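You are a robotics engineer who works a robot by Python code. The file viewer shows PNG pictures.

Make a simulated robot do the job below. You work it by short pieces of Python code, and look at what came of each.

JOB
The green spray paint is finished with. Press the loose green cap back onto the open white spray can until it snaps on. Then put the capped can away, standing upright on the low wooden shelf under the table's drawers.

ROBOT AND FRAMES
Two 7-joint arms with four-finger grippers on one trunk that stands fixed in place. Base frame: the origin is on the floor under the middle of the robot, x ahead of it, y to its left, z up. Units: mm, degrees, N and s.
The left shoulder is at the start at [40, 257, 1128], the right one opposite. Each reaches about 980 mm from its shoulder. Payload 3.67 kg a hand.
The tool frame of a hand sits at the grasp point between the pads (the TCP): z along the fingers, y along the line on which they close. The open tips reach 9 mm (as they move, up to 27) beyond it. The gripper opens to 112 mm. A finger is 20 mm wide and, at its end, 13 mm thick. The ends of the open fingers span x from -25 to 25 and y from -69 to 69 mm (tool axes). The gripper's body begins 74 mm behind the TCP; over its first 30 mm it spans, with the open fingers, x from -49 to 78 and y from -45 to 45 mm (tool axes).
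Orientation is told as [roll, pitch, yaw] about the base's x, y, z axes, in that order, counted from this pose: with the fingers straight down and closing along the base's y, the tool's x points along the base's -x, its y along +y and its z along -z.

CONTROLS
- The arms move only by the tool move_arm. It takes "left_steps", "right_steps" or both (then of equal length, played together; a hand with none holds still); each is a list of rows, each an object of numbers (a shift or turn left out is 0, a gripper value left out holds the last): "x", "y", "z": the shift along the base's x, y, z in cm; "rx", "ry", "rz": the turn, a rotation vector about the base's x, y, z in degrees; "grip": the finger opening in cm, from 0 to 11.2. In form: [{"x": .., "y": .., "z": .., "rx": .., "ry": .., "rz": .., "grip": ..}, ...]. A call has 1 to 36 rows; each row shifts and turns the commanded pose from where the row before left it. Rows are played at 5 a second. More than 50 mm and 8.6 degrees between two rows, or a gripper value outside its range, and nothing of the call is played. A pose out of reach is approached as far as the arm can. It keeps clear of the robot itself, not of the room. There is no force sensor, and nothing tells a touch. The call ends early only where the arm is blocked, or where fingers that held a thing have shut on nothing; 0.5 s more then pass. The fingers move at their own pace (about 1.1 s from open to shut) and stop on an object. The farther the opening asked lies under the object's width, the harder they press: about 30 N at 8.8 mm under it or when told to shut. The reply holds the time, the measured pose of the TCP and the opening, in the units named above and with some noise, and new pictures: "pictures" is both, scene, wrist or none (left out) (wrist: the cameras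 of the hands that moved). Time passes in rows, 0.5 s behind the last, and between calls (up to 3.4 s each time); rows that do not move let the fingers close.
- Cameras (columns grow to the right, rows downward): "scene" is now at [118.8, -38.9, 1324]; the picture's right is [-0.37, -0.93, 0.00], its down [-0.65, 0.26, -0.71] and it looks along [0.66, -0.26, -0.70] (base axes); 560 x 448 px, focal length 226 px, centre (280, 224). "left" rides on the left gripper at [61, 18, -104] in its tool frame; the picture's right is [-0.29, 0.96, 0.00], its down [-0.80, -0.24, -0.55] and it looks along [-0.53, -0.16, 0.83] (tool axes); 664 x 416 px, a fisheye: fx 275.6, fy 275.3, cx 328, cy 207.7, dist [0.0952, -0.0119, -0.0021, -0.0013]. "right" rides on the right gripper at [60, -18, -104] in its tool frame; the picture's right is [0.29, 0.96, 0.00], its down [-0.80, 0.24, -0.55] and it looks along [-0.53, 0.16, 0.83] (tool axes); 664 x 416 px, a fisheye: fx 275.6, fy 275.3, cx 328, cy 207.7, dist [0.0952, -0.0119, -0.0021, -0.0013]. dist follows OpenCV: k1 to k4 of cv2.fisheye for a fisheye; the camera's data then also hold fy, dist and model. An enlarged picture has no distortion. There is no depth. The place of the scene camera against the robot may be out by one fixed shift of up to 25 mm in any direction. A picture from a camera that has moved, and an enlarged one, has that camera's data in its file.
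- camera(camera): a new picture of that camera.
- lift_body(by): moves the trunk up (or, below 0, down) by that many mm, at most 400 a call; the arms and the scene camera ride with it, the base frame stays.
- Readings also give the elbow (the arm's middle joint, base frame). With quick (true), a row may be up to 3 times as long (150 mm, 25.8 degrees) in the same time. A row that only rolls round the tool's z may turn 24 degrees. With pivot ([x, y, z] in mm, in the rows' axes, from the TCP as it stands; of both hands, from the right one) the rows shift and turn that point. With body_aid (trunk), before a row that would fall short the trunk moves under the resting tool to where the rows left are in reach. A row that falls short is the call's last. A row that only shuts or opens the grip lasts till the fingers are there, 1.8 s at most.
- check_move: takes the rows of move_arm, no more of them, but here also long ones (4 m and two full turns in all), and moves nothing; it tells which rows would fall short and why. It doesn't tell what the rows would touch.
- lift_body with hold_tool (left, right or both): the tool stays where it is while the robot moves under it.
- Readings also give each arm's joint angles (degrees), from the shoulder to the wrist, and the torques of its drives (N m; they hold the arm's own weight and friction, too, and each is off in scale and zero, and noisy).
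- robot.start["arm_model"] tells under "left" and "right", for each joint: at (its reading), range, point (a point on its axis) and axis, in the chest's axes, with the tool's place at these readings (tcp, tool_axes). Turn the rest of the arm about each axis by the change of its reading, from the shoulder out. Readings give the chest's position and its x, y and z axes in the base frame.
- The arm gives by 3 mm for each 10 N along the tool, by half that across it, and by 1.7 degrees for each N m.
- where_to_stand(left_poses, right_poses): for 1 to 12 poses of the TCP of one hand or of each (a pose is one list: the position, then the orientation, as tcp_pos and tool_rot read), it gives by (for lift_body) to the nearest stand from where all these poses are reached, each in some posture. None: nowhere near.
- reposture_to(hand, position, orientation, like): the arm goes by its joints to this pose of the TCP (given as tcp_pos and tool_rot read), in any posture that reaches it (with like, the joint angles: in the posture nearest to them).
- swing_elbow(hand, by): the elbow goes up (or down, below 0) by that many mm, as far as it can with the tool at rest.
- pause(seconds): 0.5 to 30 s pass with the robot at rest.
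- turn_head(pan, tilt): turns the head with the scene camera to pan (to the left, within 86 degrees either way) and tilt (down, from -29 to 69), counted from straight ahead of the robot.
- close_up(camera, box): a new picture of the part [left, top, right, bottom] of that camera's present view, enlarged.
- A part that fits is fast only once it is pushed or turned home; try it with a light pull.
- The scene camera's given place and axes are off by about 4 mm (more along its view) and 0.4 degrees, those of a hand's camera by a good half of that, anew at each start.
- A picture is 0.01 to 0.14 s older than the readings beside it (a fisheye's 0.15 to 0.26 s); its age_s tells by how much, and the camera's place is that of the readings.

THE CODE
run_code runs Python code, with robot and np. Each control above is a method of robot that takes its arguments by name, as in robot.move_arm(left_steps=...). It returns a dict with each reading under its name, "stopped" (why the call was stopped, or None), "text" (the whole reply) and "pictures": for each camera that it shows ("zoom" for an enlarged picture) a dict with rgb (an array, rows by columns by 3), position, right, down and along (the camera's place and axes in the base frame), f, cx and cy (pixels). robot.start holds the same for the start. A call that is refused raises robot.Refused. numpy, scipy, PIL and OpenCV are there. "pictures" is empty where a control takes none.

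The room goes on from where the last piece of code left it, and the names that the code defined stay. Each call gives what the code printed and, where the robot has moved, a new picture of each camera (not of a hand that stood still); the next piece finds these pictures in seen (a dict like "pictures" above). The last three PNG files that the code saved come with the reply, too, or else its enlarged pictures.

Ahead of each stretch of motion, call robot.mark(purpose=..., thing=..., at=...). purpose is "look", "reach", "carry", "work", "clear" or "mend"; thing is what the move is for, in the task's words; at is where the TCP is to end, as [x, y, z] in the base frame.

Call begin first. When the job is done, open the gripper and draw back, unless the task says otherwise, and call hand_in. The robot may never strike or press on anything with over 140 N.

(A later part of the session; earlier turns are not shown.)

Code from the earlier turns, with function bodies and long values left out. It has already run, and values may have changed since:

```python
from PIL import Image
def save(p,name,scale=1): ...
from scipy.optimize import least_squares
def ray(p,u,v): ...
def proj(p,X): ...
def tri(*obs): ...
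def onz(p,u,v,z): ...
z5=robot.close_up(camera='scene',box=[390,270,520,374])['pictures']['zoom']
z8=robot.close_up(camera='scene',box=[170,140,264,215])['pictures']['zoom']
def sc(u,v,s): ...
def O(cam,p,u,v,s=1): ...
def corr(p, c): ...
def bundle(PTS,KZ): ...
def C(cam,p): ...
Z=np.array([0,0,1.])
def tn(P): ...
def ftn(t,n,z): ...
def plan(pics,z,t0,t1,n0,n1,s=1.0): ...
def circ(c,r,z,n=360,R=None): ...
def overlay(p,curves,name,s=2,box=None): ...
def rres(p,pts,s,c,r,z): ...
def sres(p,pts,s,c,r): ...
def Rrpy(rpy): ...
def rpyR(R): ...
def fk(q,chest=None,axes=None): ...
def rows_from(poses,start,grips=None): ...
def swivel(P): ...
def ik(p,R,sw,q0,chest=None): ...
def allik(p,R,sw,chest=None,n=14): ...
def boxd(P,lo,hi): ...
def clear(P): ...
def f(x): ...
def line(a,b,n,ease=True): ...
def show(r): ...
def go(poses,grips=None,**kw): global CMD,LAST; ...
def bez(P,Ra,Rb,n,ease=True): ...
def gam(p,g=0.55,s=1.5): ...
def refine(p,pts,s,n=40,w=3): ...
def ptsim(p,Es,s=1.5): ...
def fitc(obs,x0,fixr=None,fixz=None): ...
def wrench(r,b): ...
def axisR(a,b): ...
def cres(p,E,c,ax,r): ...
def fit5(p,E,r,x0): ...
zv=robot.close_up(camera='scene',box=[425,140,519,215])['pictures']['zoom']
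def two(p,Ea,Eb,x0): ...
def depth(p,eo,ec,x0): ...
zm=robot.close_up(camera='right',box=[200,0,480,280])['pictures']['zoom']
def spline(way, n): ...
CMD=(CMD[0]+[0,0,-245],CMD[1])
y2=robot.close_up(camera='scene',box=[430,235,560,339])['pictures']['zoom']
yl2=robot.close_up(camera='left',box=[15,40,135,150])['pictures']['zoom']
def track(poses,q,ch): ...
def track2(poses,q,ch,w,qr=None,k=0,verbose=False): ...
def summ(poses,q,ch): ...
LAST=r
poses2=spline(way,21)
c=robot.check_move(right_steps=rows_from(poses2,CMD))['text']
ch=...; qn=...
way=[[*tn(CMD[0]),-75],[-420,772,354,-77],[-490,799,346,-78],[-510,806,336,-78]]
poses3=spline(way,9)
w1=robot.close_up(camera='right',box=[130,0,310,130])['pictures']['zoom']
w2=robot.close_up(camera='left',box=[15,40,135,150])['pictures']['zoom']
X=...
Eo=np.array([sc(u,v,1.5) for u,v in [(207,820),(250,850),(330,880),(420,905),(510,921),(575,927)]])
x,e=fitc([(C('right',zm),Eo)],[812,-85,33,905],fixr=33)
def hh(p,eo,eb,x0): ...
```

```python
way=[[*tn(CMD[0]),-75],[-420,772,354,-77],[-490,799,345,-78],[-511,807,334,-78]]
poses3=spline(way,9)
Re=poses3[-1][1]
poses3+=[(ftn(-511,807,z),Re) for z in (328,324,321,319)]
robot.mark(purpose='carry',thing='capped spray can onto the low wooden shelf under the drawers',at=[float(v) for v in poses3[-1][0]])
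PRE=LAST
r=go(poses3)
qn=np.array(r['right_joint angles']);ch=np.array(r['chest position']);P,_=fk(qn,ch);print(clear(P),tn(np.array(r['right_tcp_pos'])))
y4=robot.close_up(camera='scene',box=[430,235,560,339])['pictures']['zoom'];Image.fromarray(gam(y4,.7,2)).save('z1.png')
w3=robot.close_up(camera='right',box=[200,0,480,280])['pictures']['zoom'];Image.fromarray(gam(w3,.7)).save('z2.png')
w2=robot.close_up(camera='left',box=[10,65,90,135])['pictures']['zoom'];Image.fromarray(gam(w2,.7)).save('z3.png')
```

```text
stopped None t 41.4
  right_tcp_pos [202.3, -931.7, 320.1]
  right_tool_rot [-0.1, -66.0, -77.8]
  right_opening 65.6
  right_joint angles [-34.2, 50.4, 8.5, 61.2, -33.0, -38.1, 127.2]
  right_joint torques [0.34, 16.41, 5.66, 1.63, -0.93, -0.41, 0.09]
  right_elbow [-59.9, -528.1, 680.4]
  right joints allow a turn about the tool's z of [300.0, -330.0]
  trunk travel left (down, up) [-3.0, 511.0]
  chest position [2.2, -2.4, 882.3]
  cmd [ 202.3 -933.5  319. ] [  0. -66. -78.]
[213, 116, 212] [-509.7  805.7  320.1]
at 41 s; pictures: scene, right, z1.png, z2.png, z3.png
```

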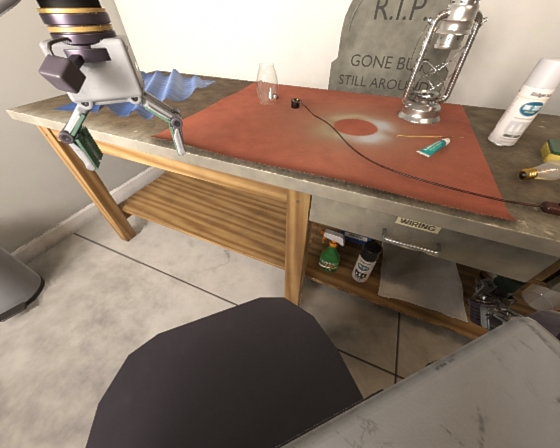

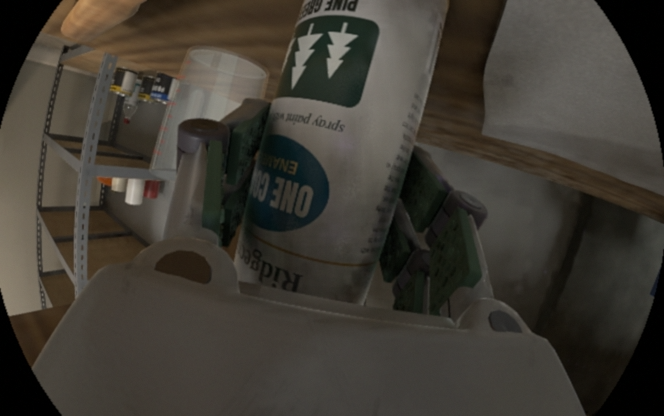

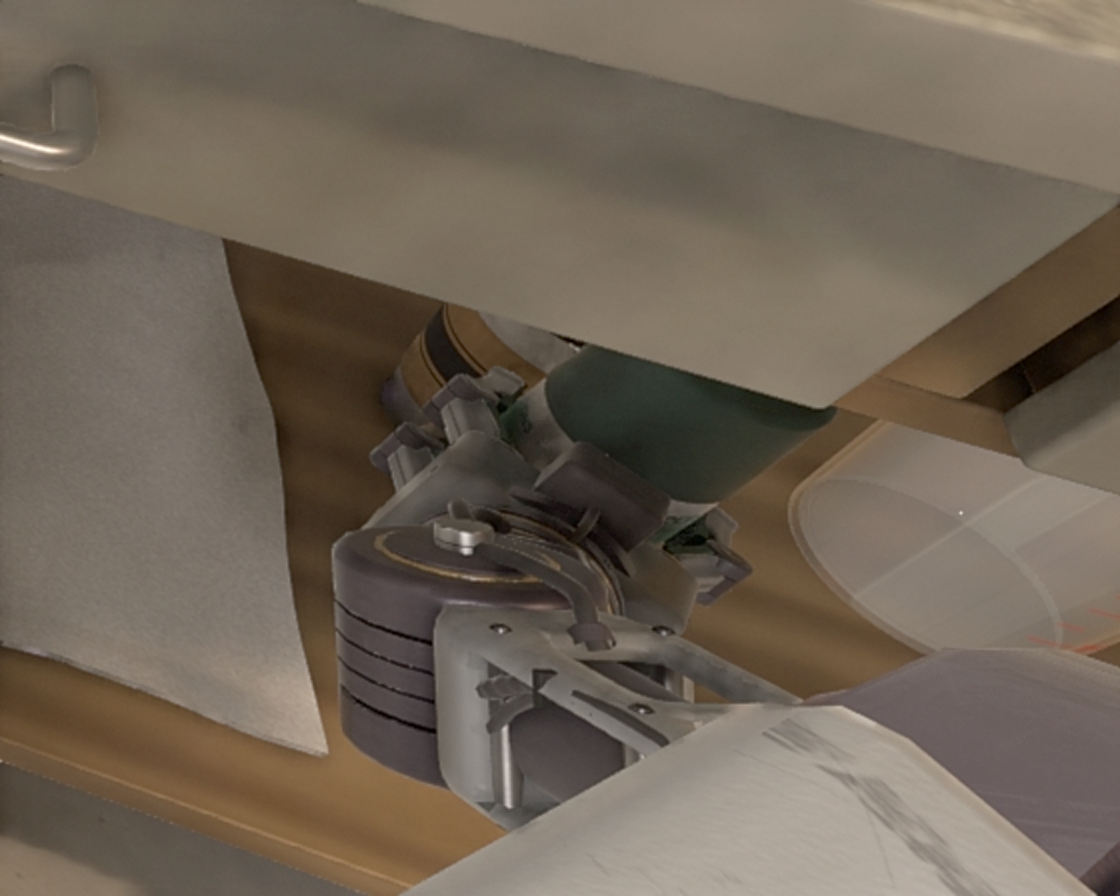

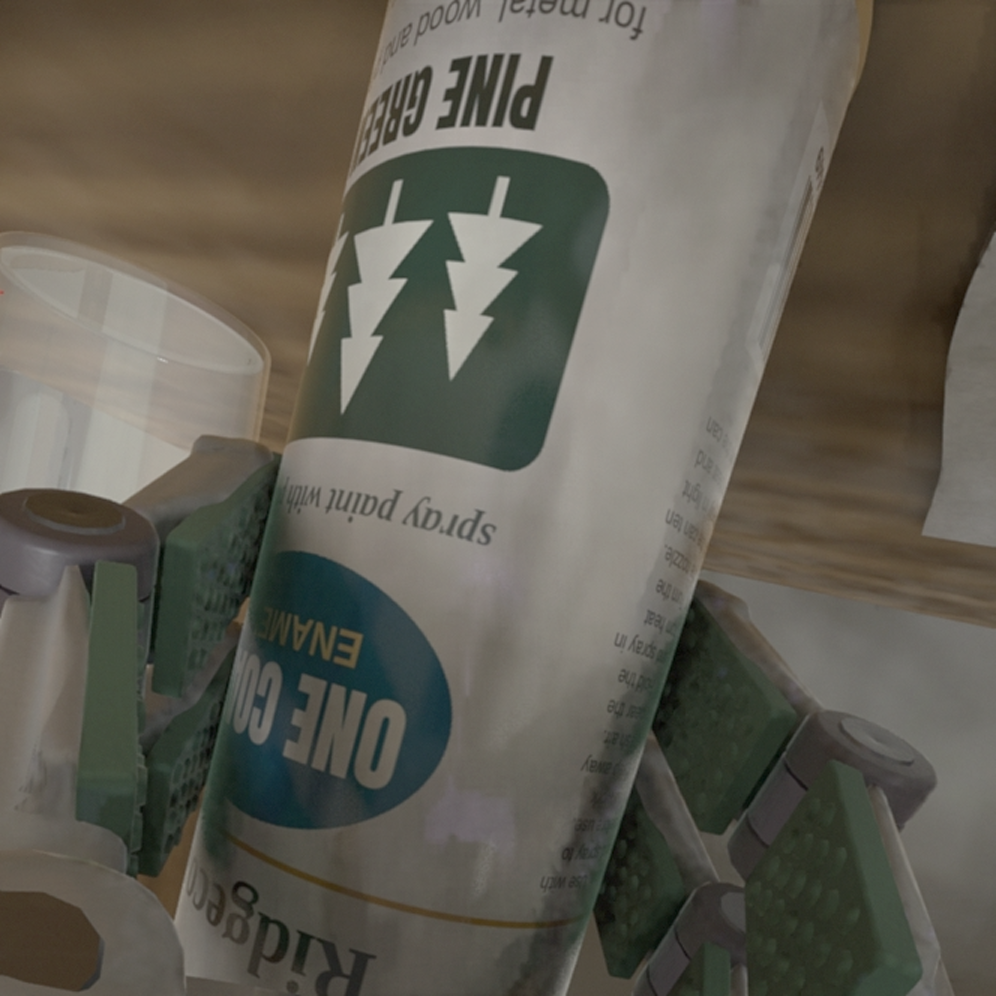

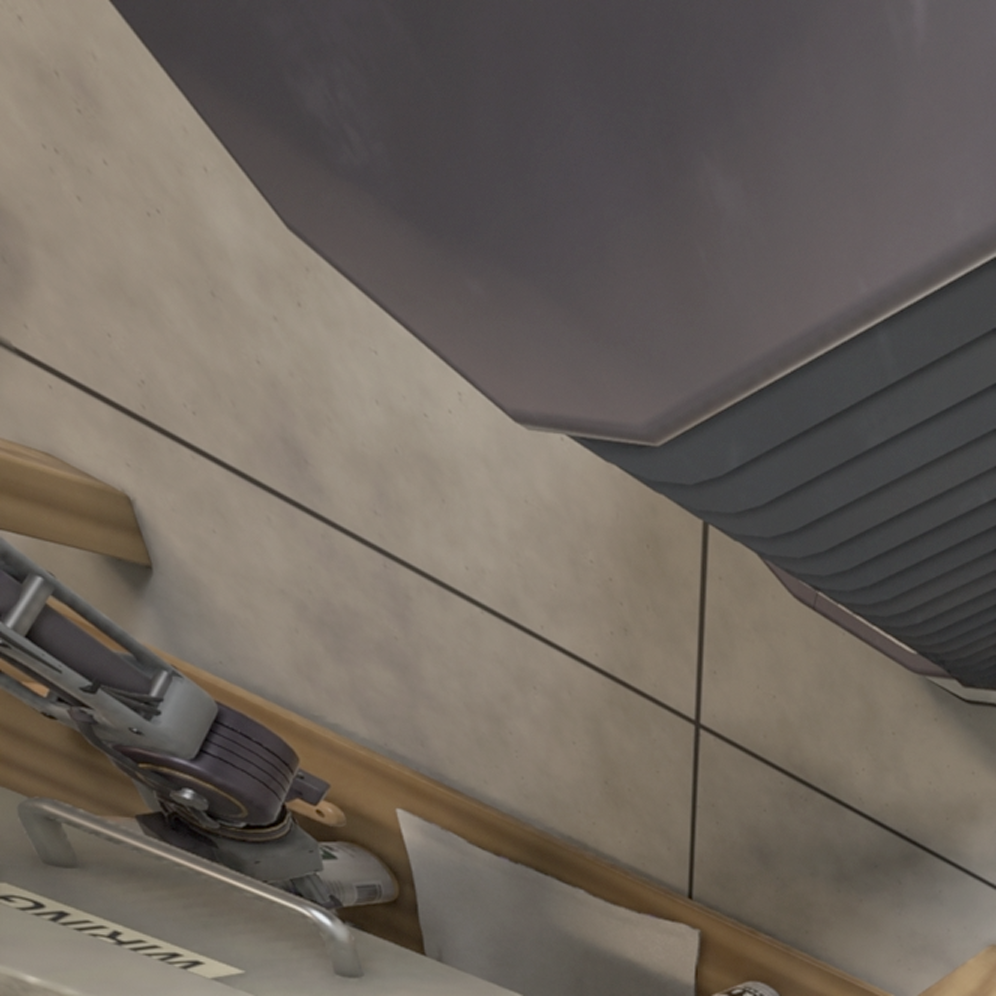

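```python
fw=np.array([np.cos(np.radians(-78)),np.sin(np.radians(-78)),0])
OUT=CMD[0]-fw*260+[0,0,25]
poses4=bez([CMD[0],OUT],Re,Re,11)
print(summ(poses4,qn,ch),tn(OUT))
c=robot.check_move(right_steps=rows_from(poses4,CMD))['text'];print(c)
if c.startswith('every') and summ(poses4,qn,ch)[0]>100:
    robot.mark(purpose='clear',thing='capped spray can on the shelf',at=[float(v) for v in OUT])
    r=go([CMD]+poses4,{0:9.6,7:11.2})
    P,_=fk(r['right_joint angles'],r['chest position']);print(clear(P))
    y4=robot.close_up(camera='scene',box=[430,235,560,339])['pictures']['zoom'];Image.fromarray(gam(y4,.7,2)).save('z1.png')
    w3=robot.close_up(camera='right',box=[220,130,430,340])['pictures']['zoom'];Image.fromarray(gam(w3,.7)[::-1,::-1]).save('z2.png')
    w2=robot.close_up(camera='left',box=[10,65,90,135])['pictures']['zoom'];Image.fromarray(gam(w2,.7)).save('z3.png')
```

```text
(119, array([-59.,  37.,  10., 106., -40., -67., 125.]), array([-183., -472.,  711.]), 'margin', np.float64(7.0)) [-371.   587.9  344. ]
every row is in reach
stopped None t 44.7
  right_tcp_pos [146.7, -679.5, 342.5]
  right_tool_rot [-0.4, -65.7, -77.5]
  right_opening 112.0
  right_joint angles [-59.6, 37.2, 10.0, 105.9, -40.3, -67.4, 126.2]
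  right_joint torques [-4.27, 6.45, 5.52, 5.33, -1.64, -0.62, 0.12]
  right_elbow [-183.0, -474.0, 715.5]
  right joints allow a turn about the tool's z of [80.0, -330.0]
  trunk travel left (down, up) [-3.0, 511.0]
  chest position [1.3, -0.8, 882.7]
  cmd [ 148.2 -679.2  344. ] [  0. -66. -78.]
[335, 241, 243]
at 45 s; pictures: scene, right, z1.png, z2.png, z3.png
```

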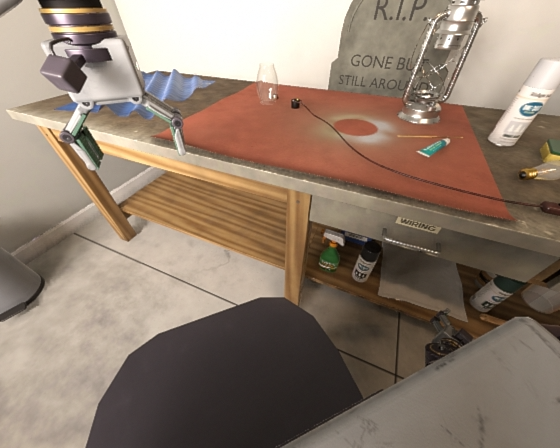

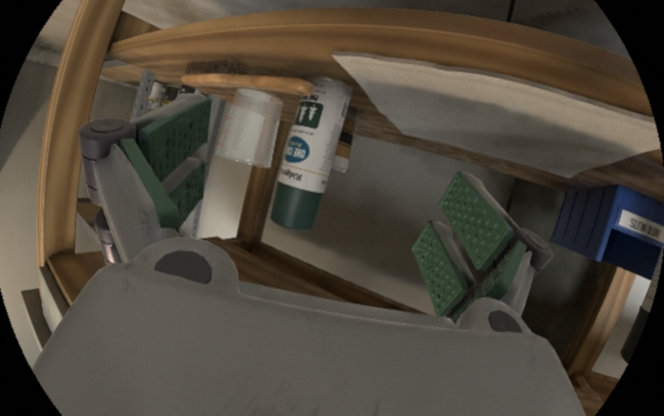

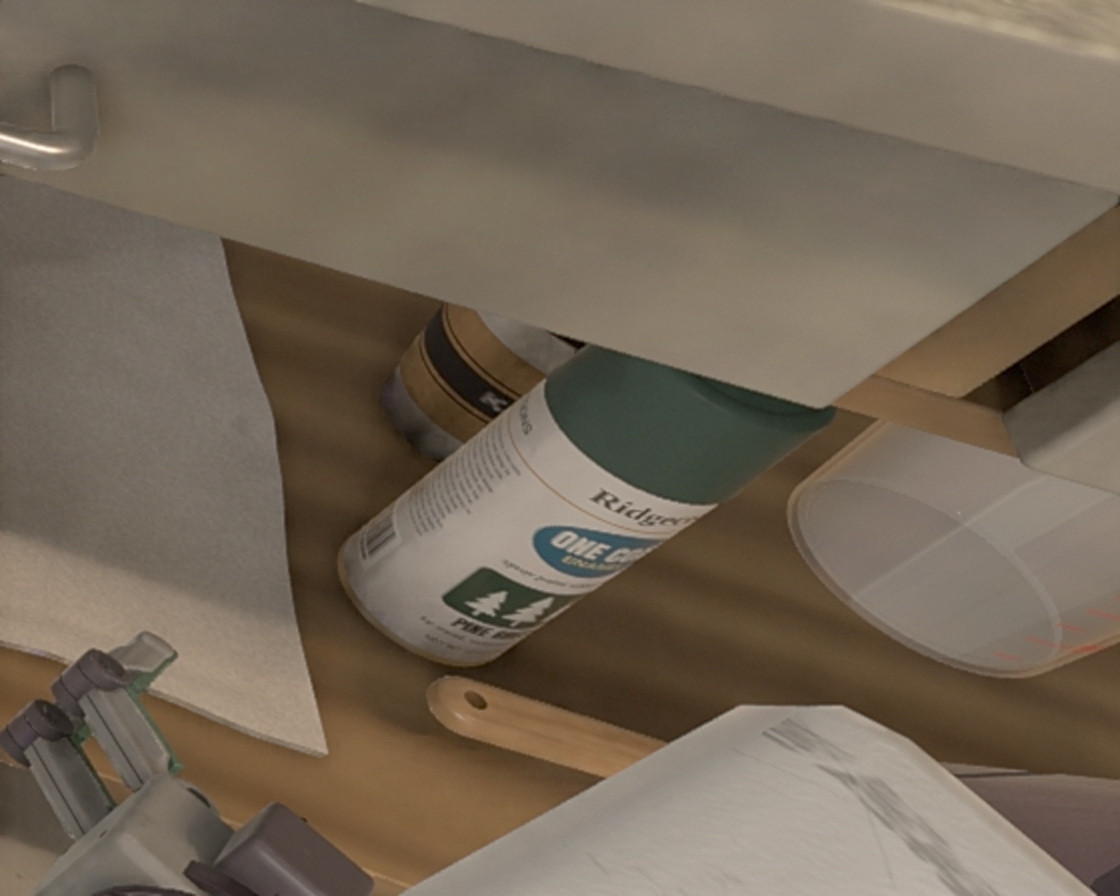

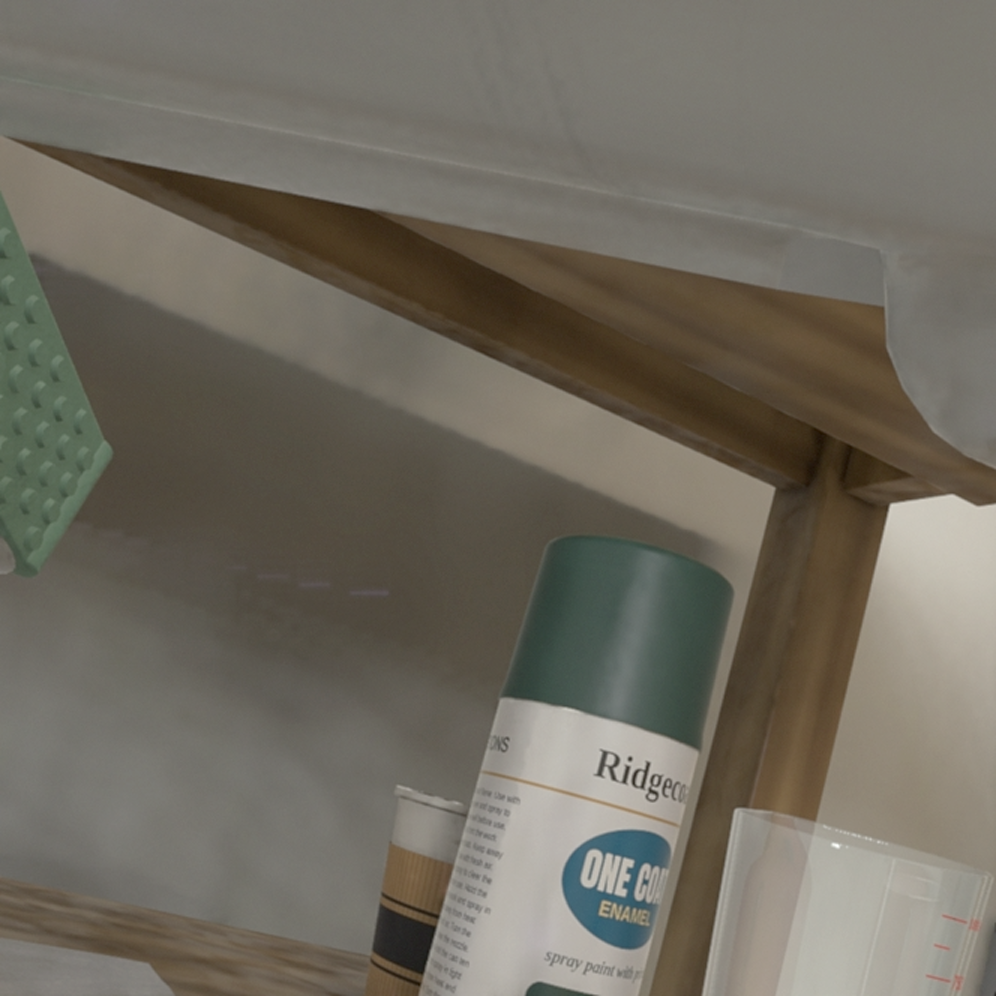

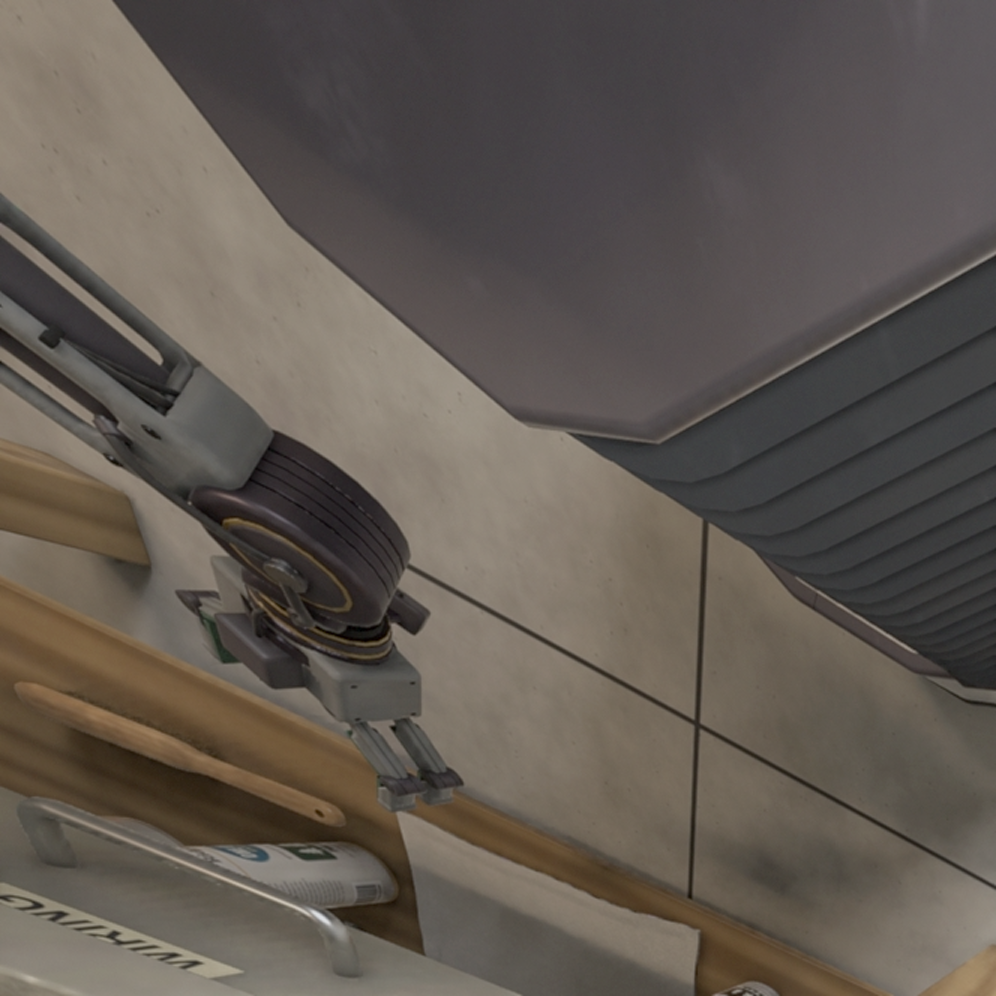

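```python
x,e=fitc([(C('scene',y4),np.array([sc(u,v,2) for u,v in [(338,560),(348,598),(385,638),(435,664),(480,666)]]))],[203,-938,33,220],fixz=220);print(tn(np.r_[x[:2],220]),x[2],e)
w4=robot.close_up(camera='right',box=[220,60,410,250])['pictures']['zoom']
cs=[circ(x,33,220),circ(x,33,344),circ(x,33.7,368),circ(x,32,420)]
overlay(C('scene',y4),cs,'z1.png',2);overlay(C('right',w4),cs,'z2.png',1.5)
```

```text
[-512.   808.4  220. ] 32.1794758904186 0.0864901356397147
at 45 s; pictures: z1.png, z2.png
```

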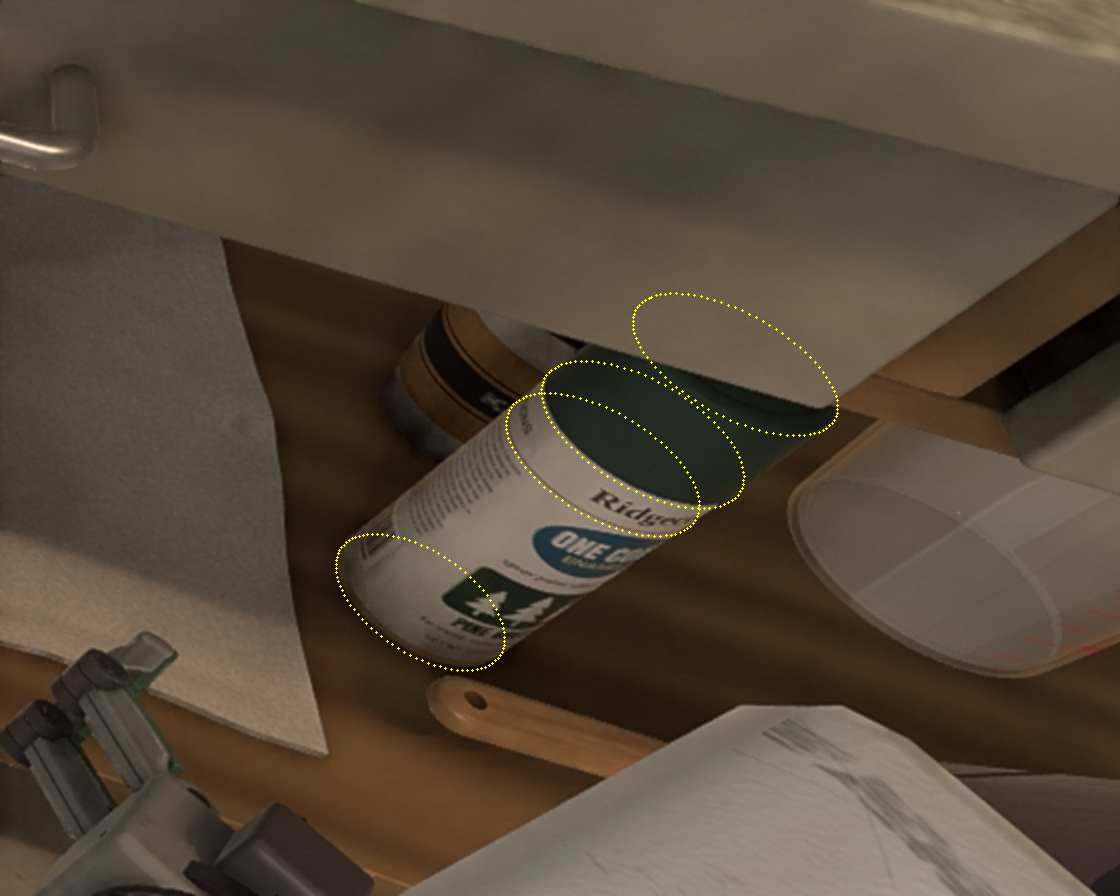

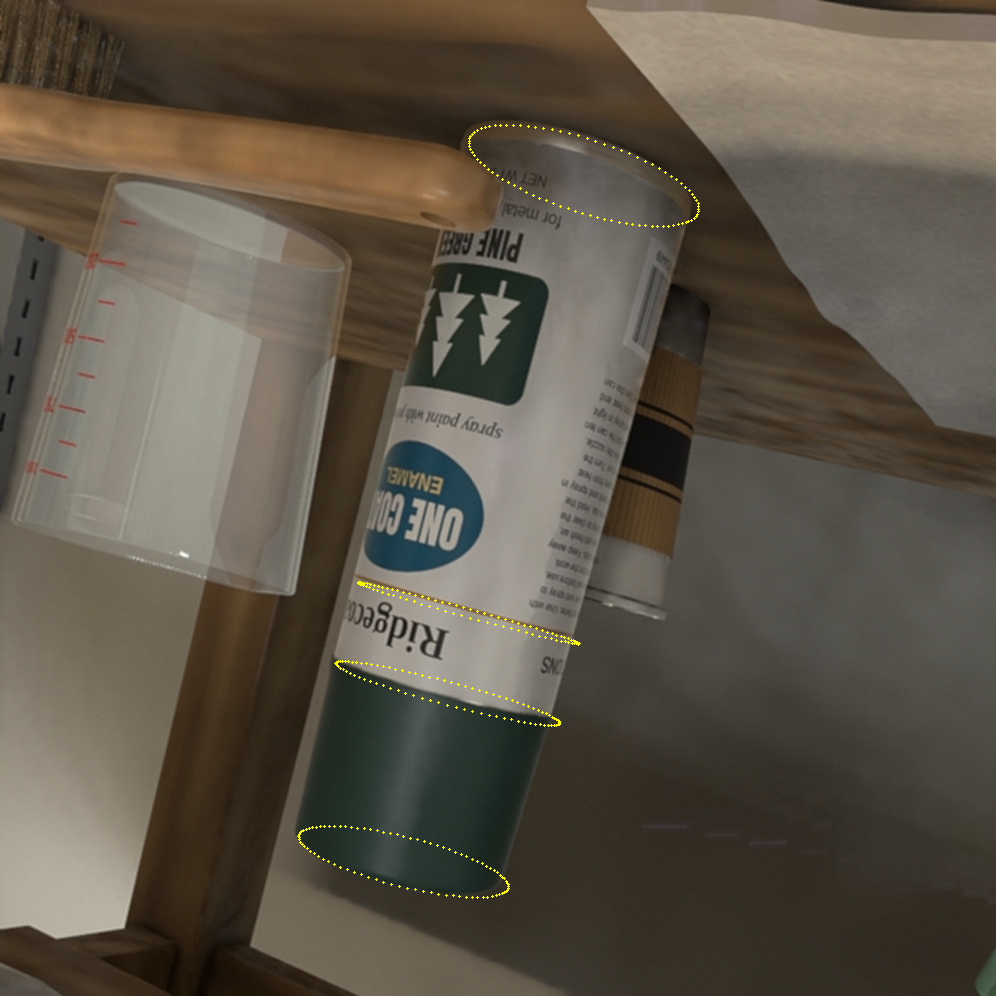

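Request:
hand_in()

```text
Handed in.
```

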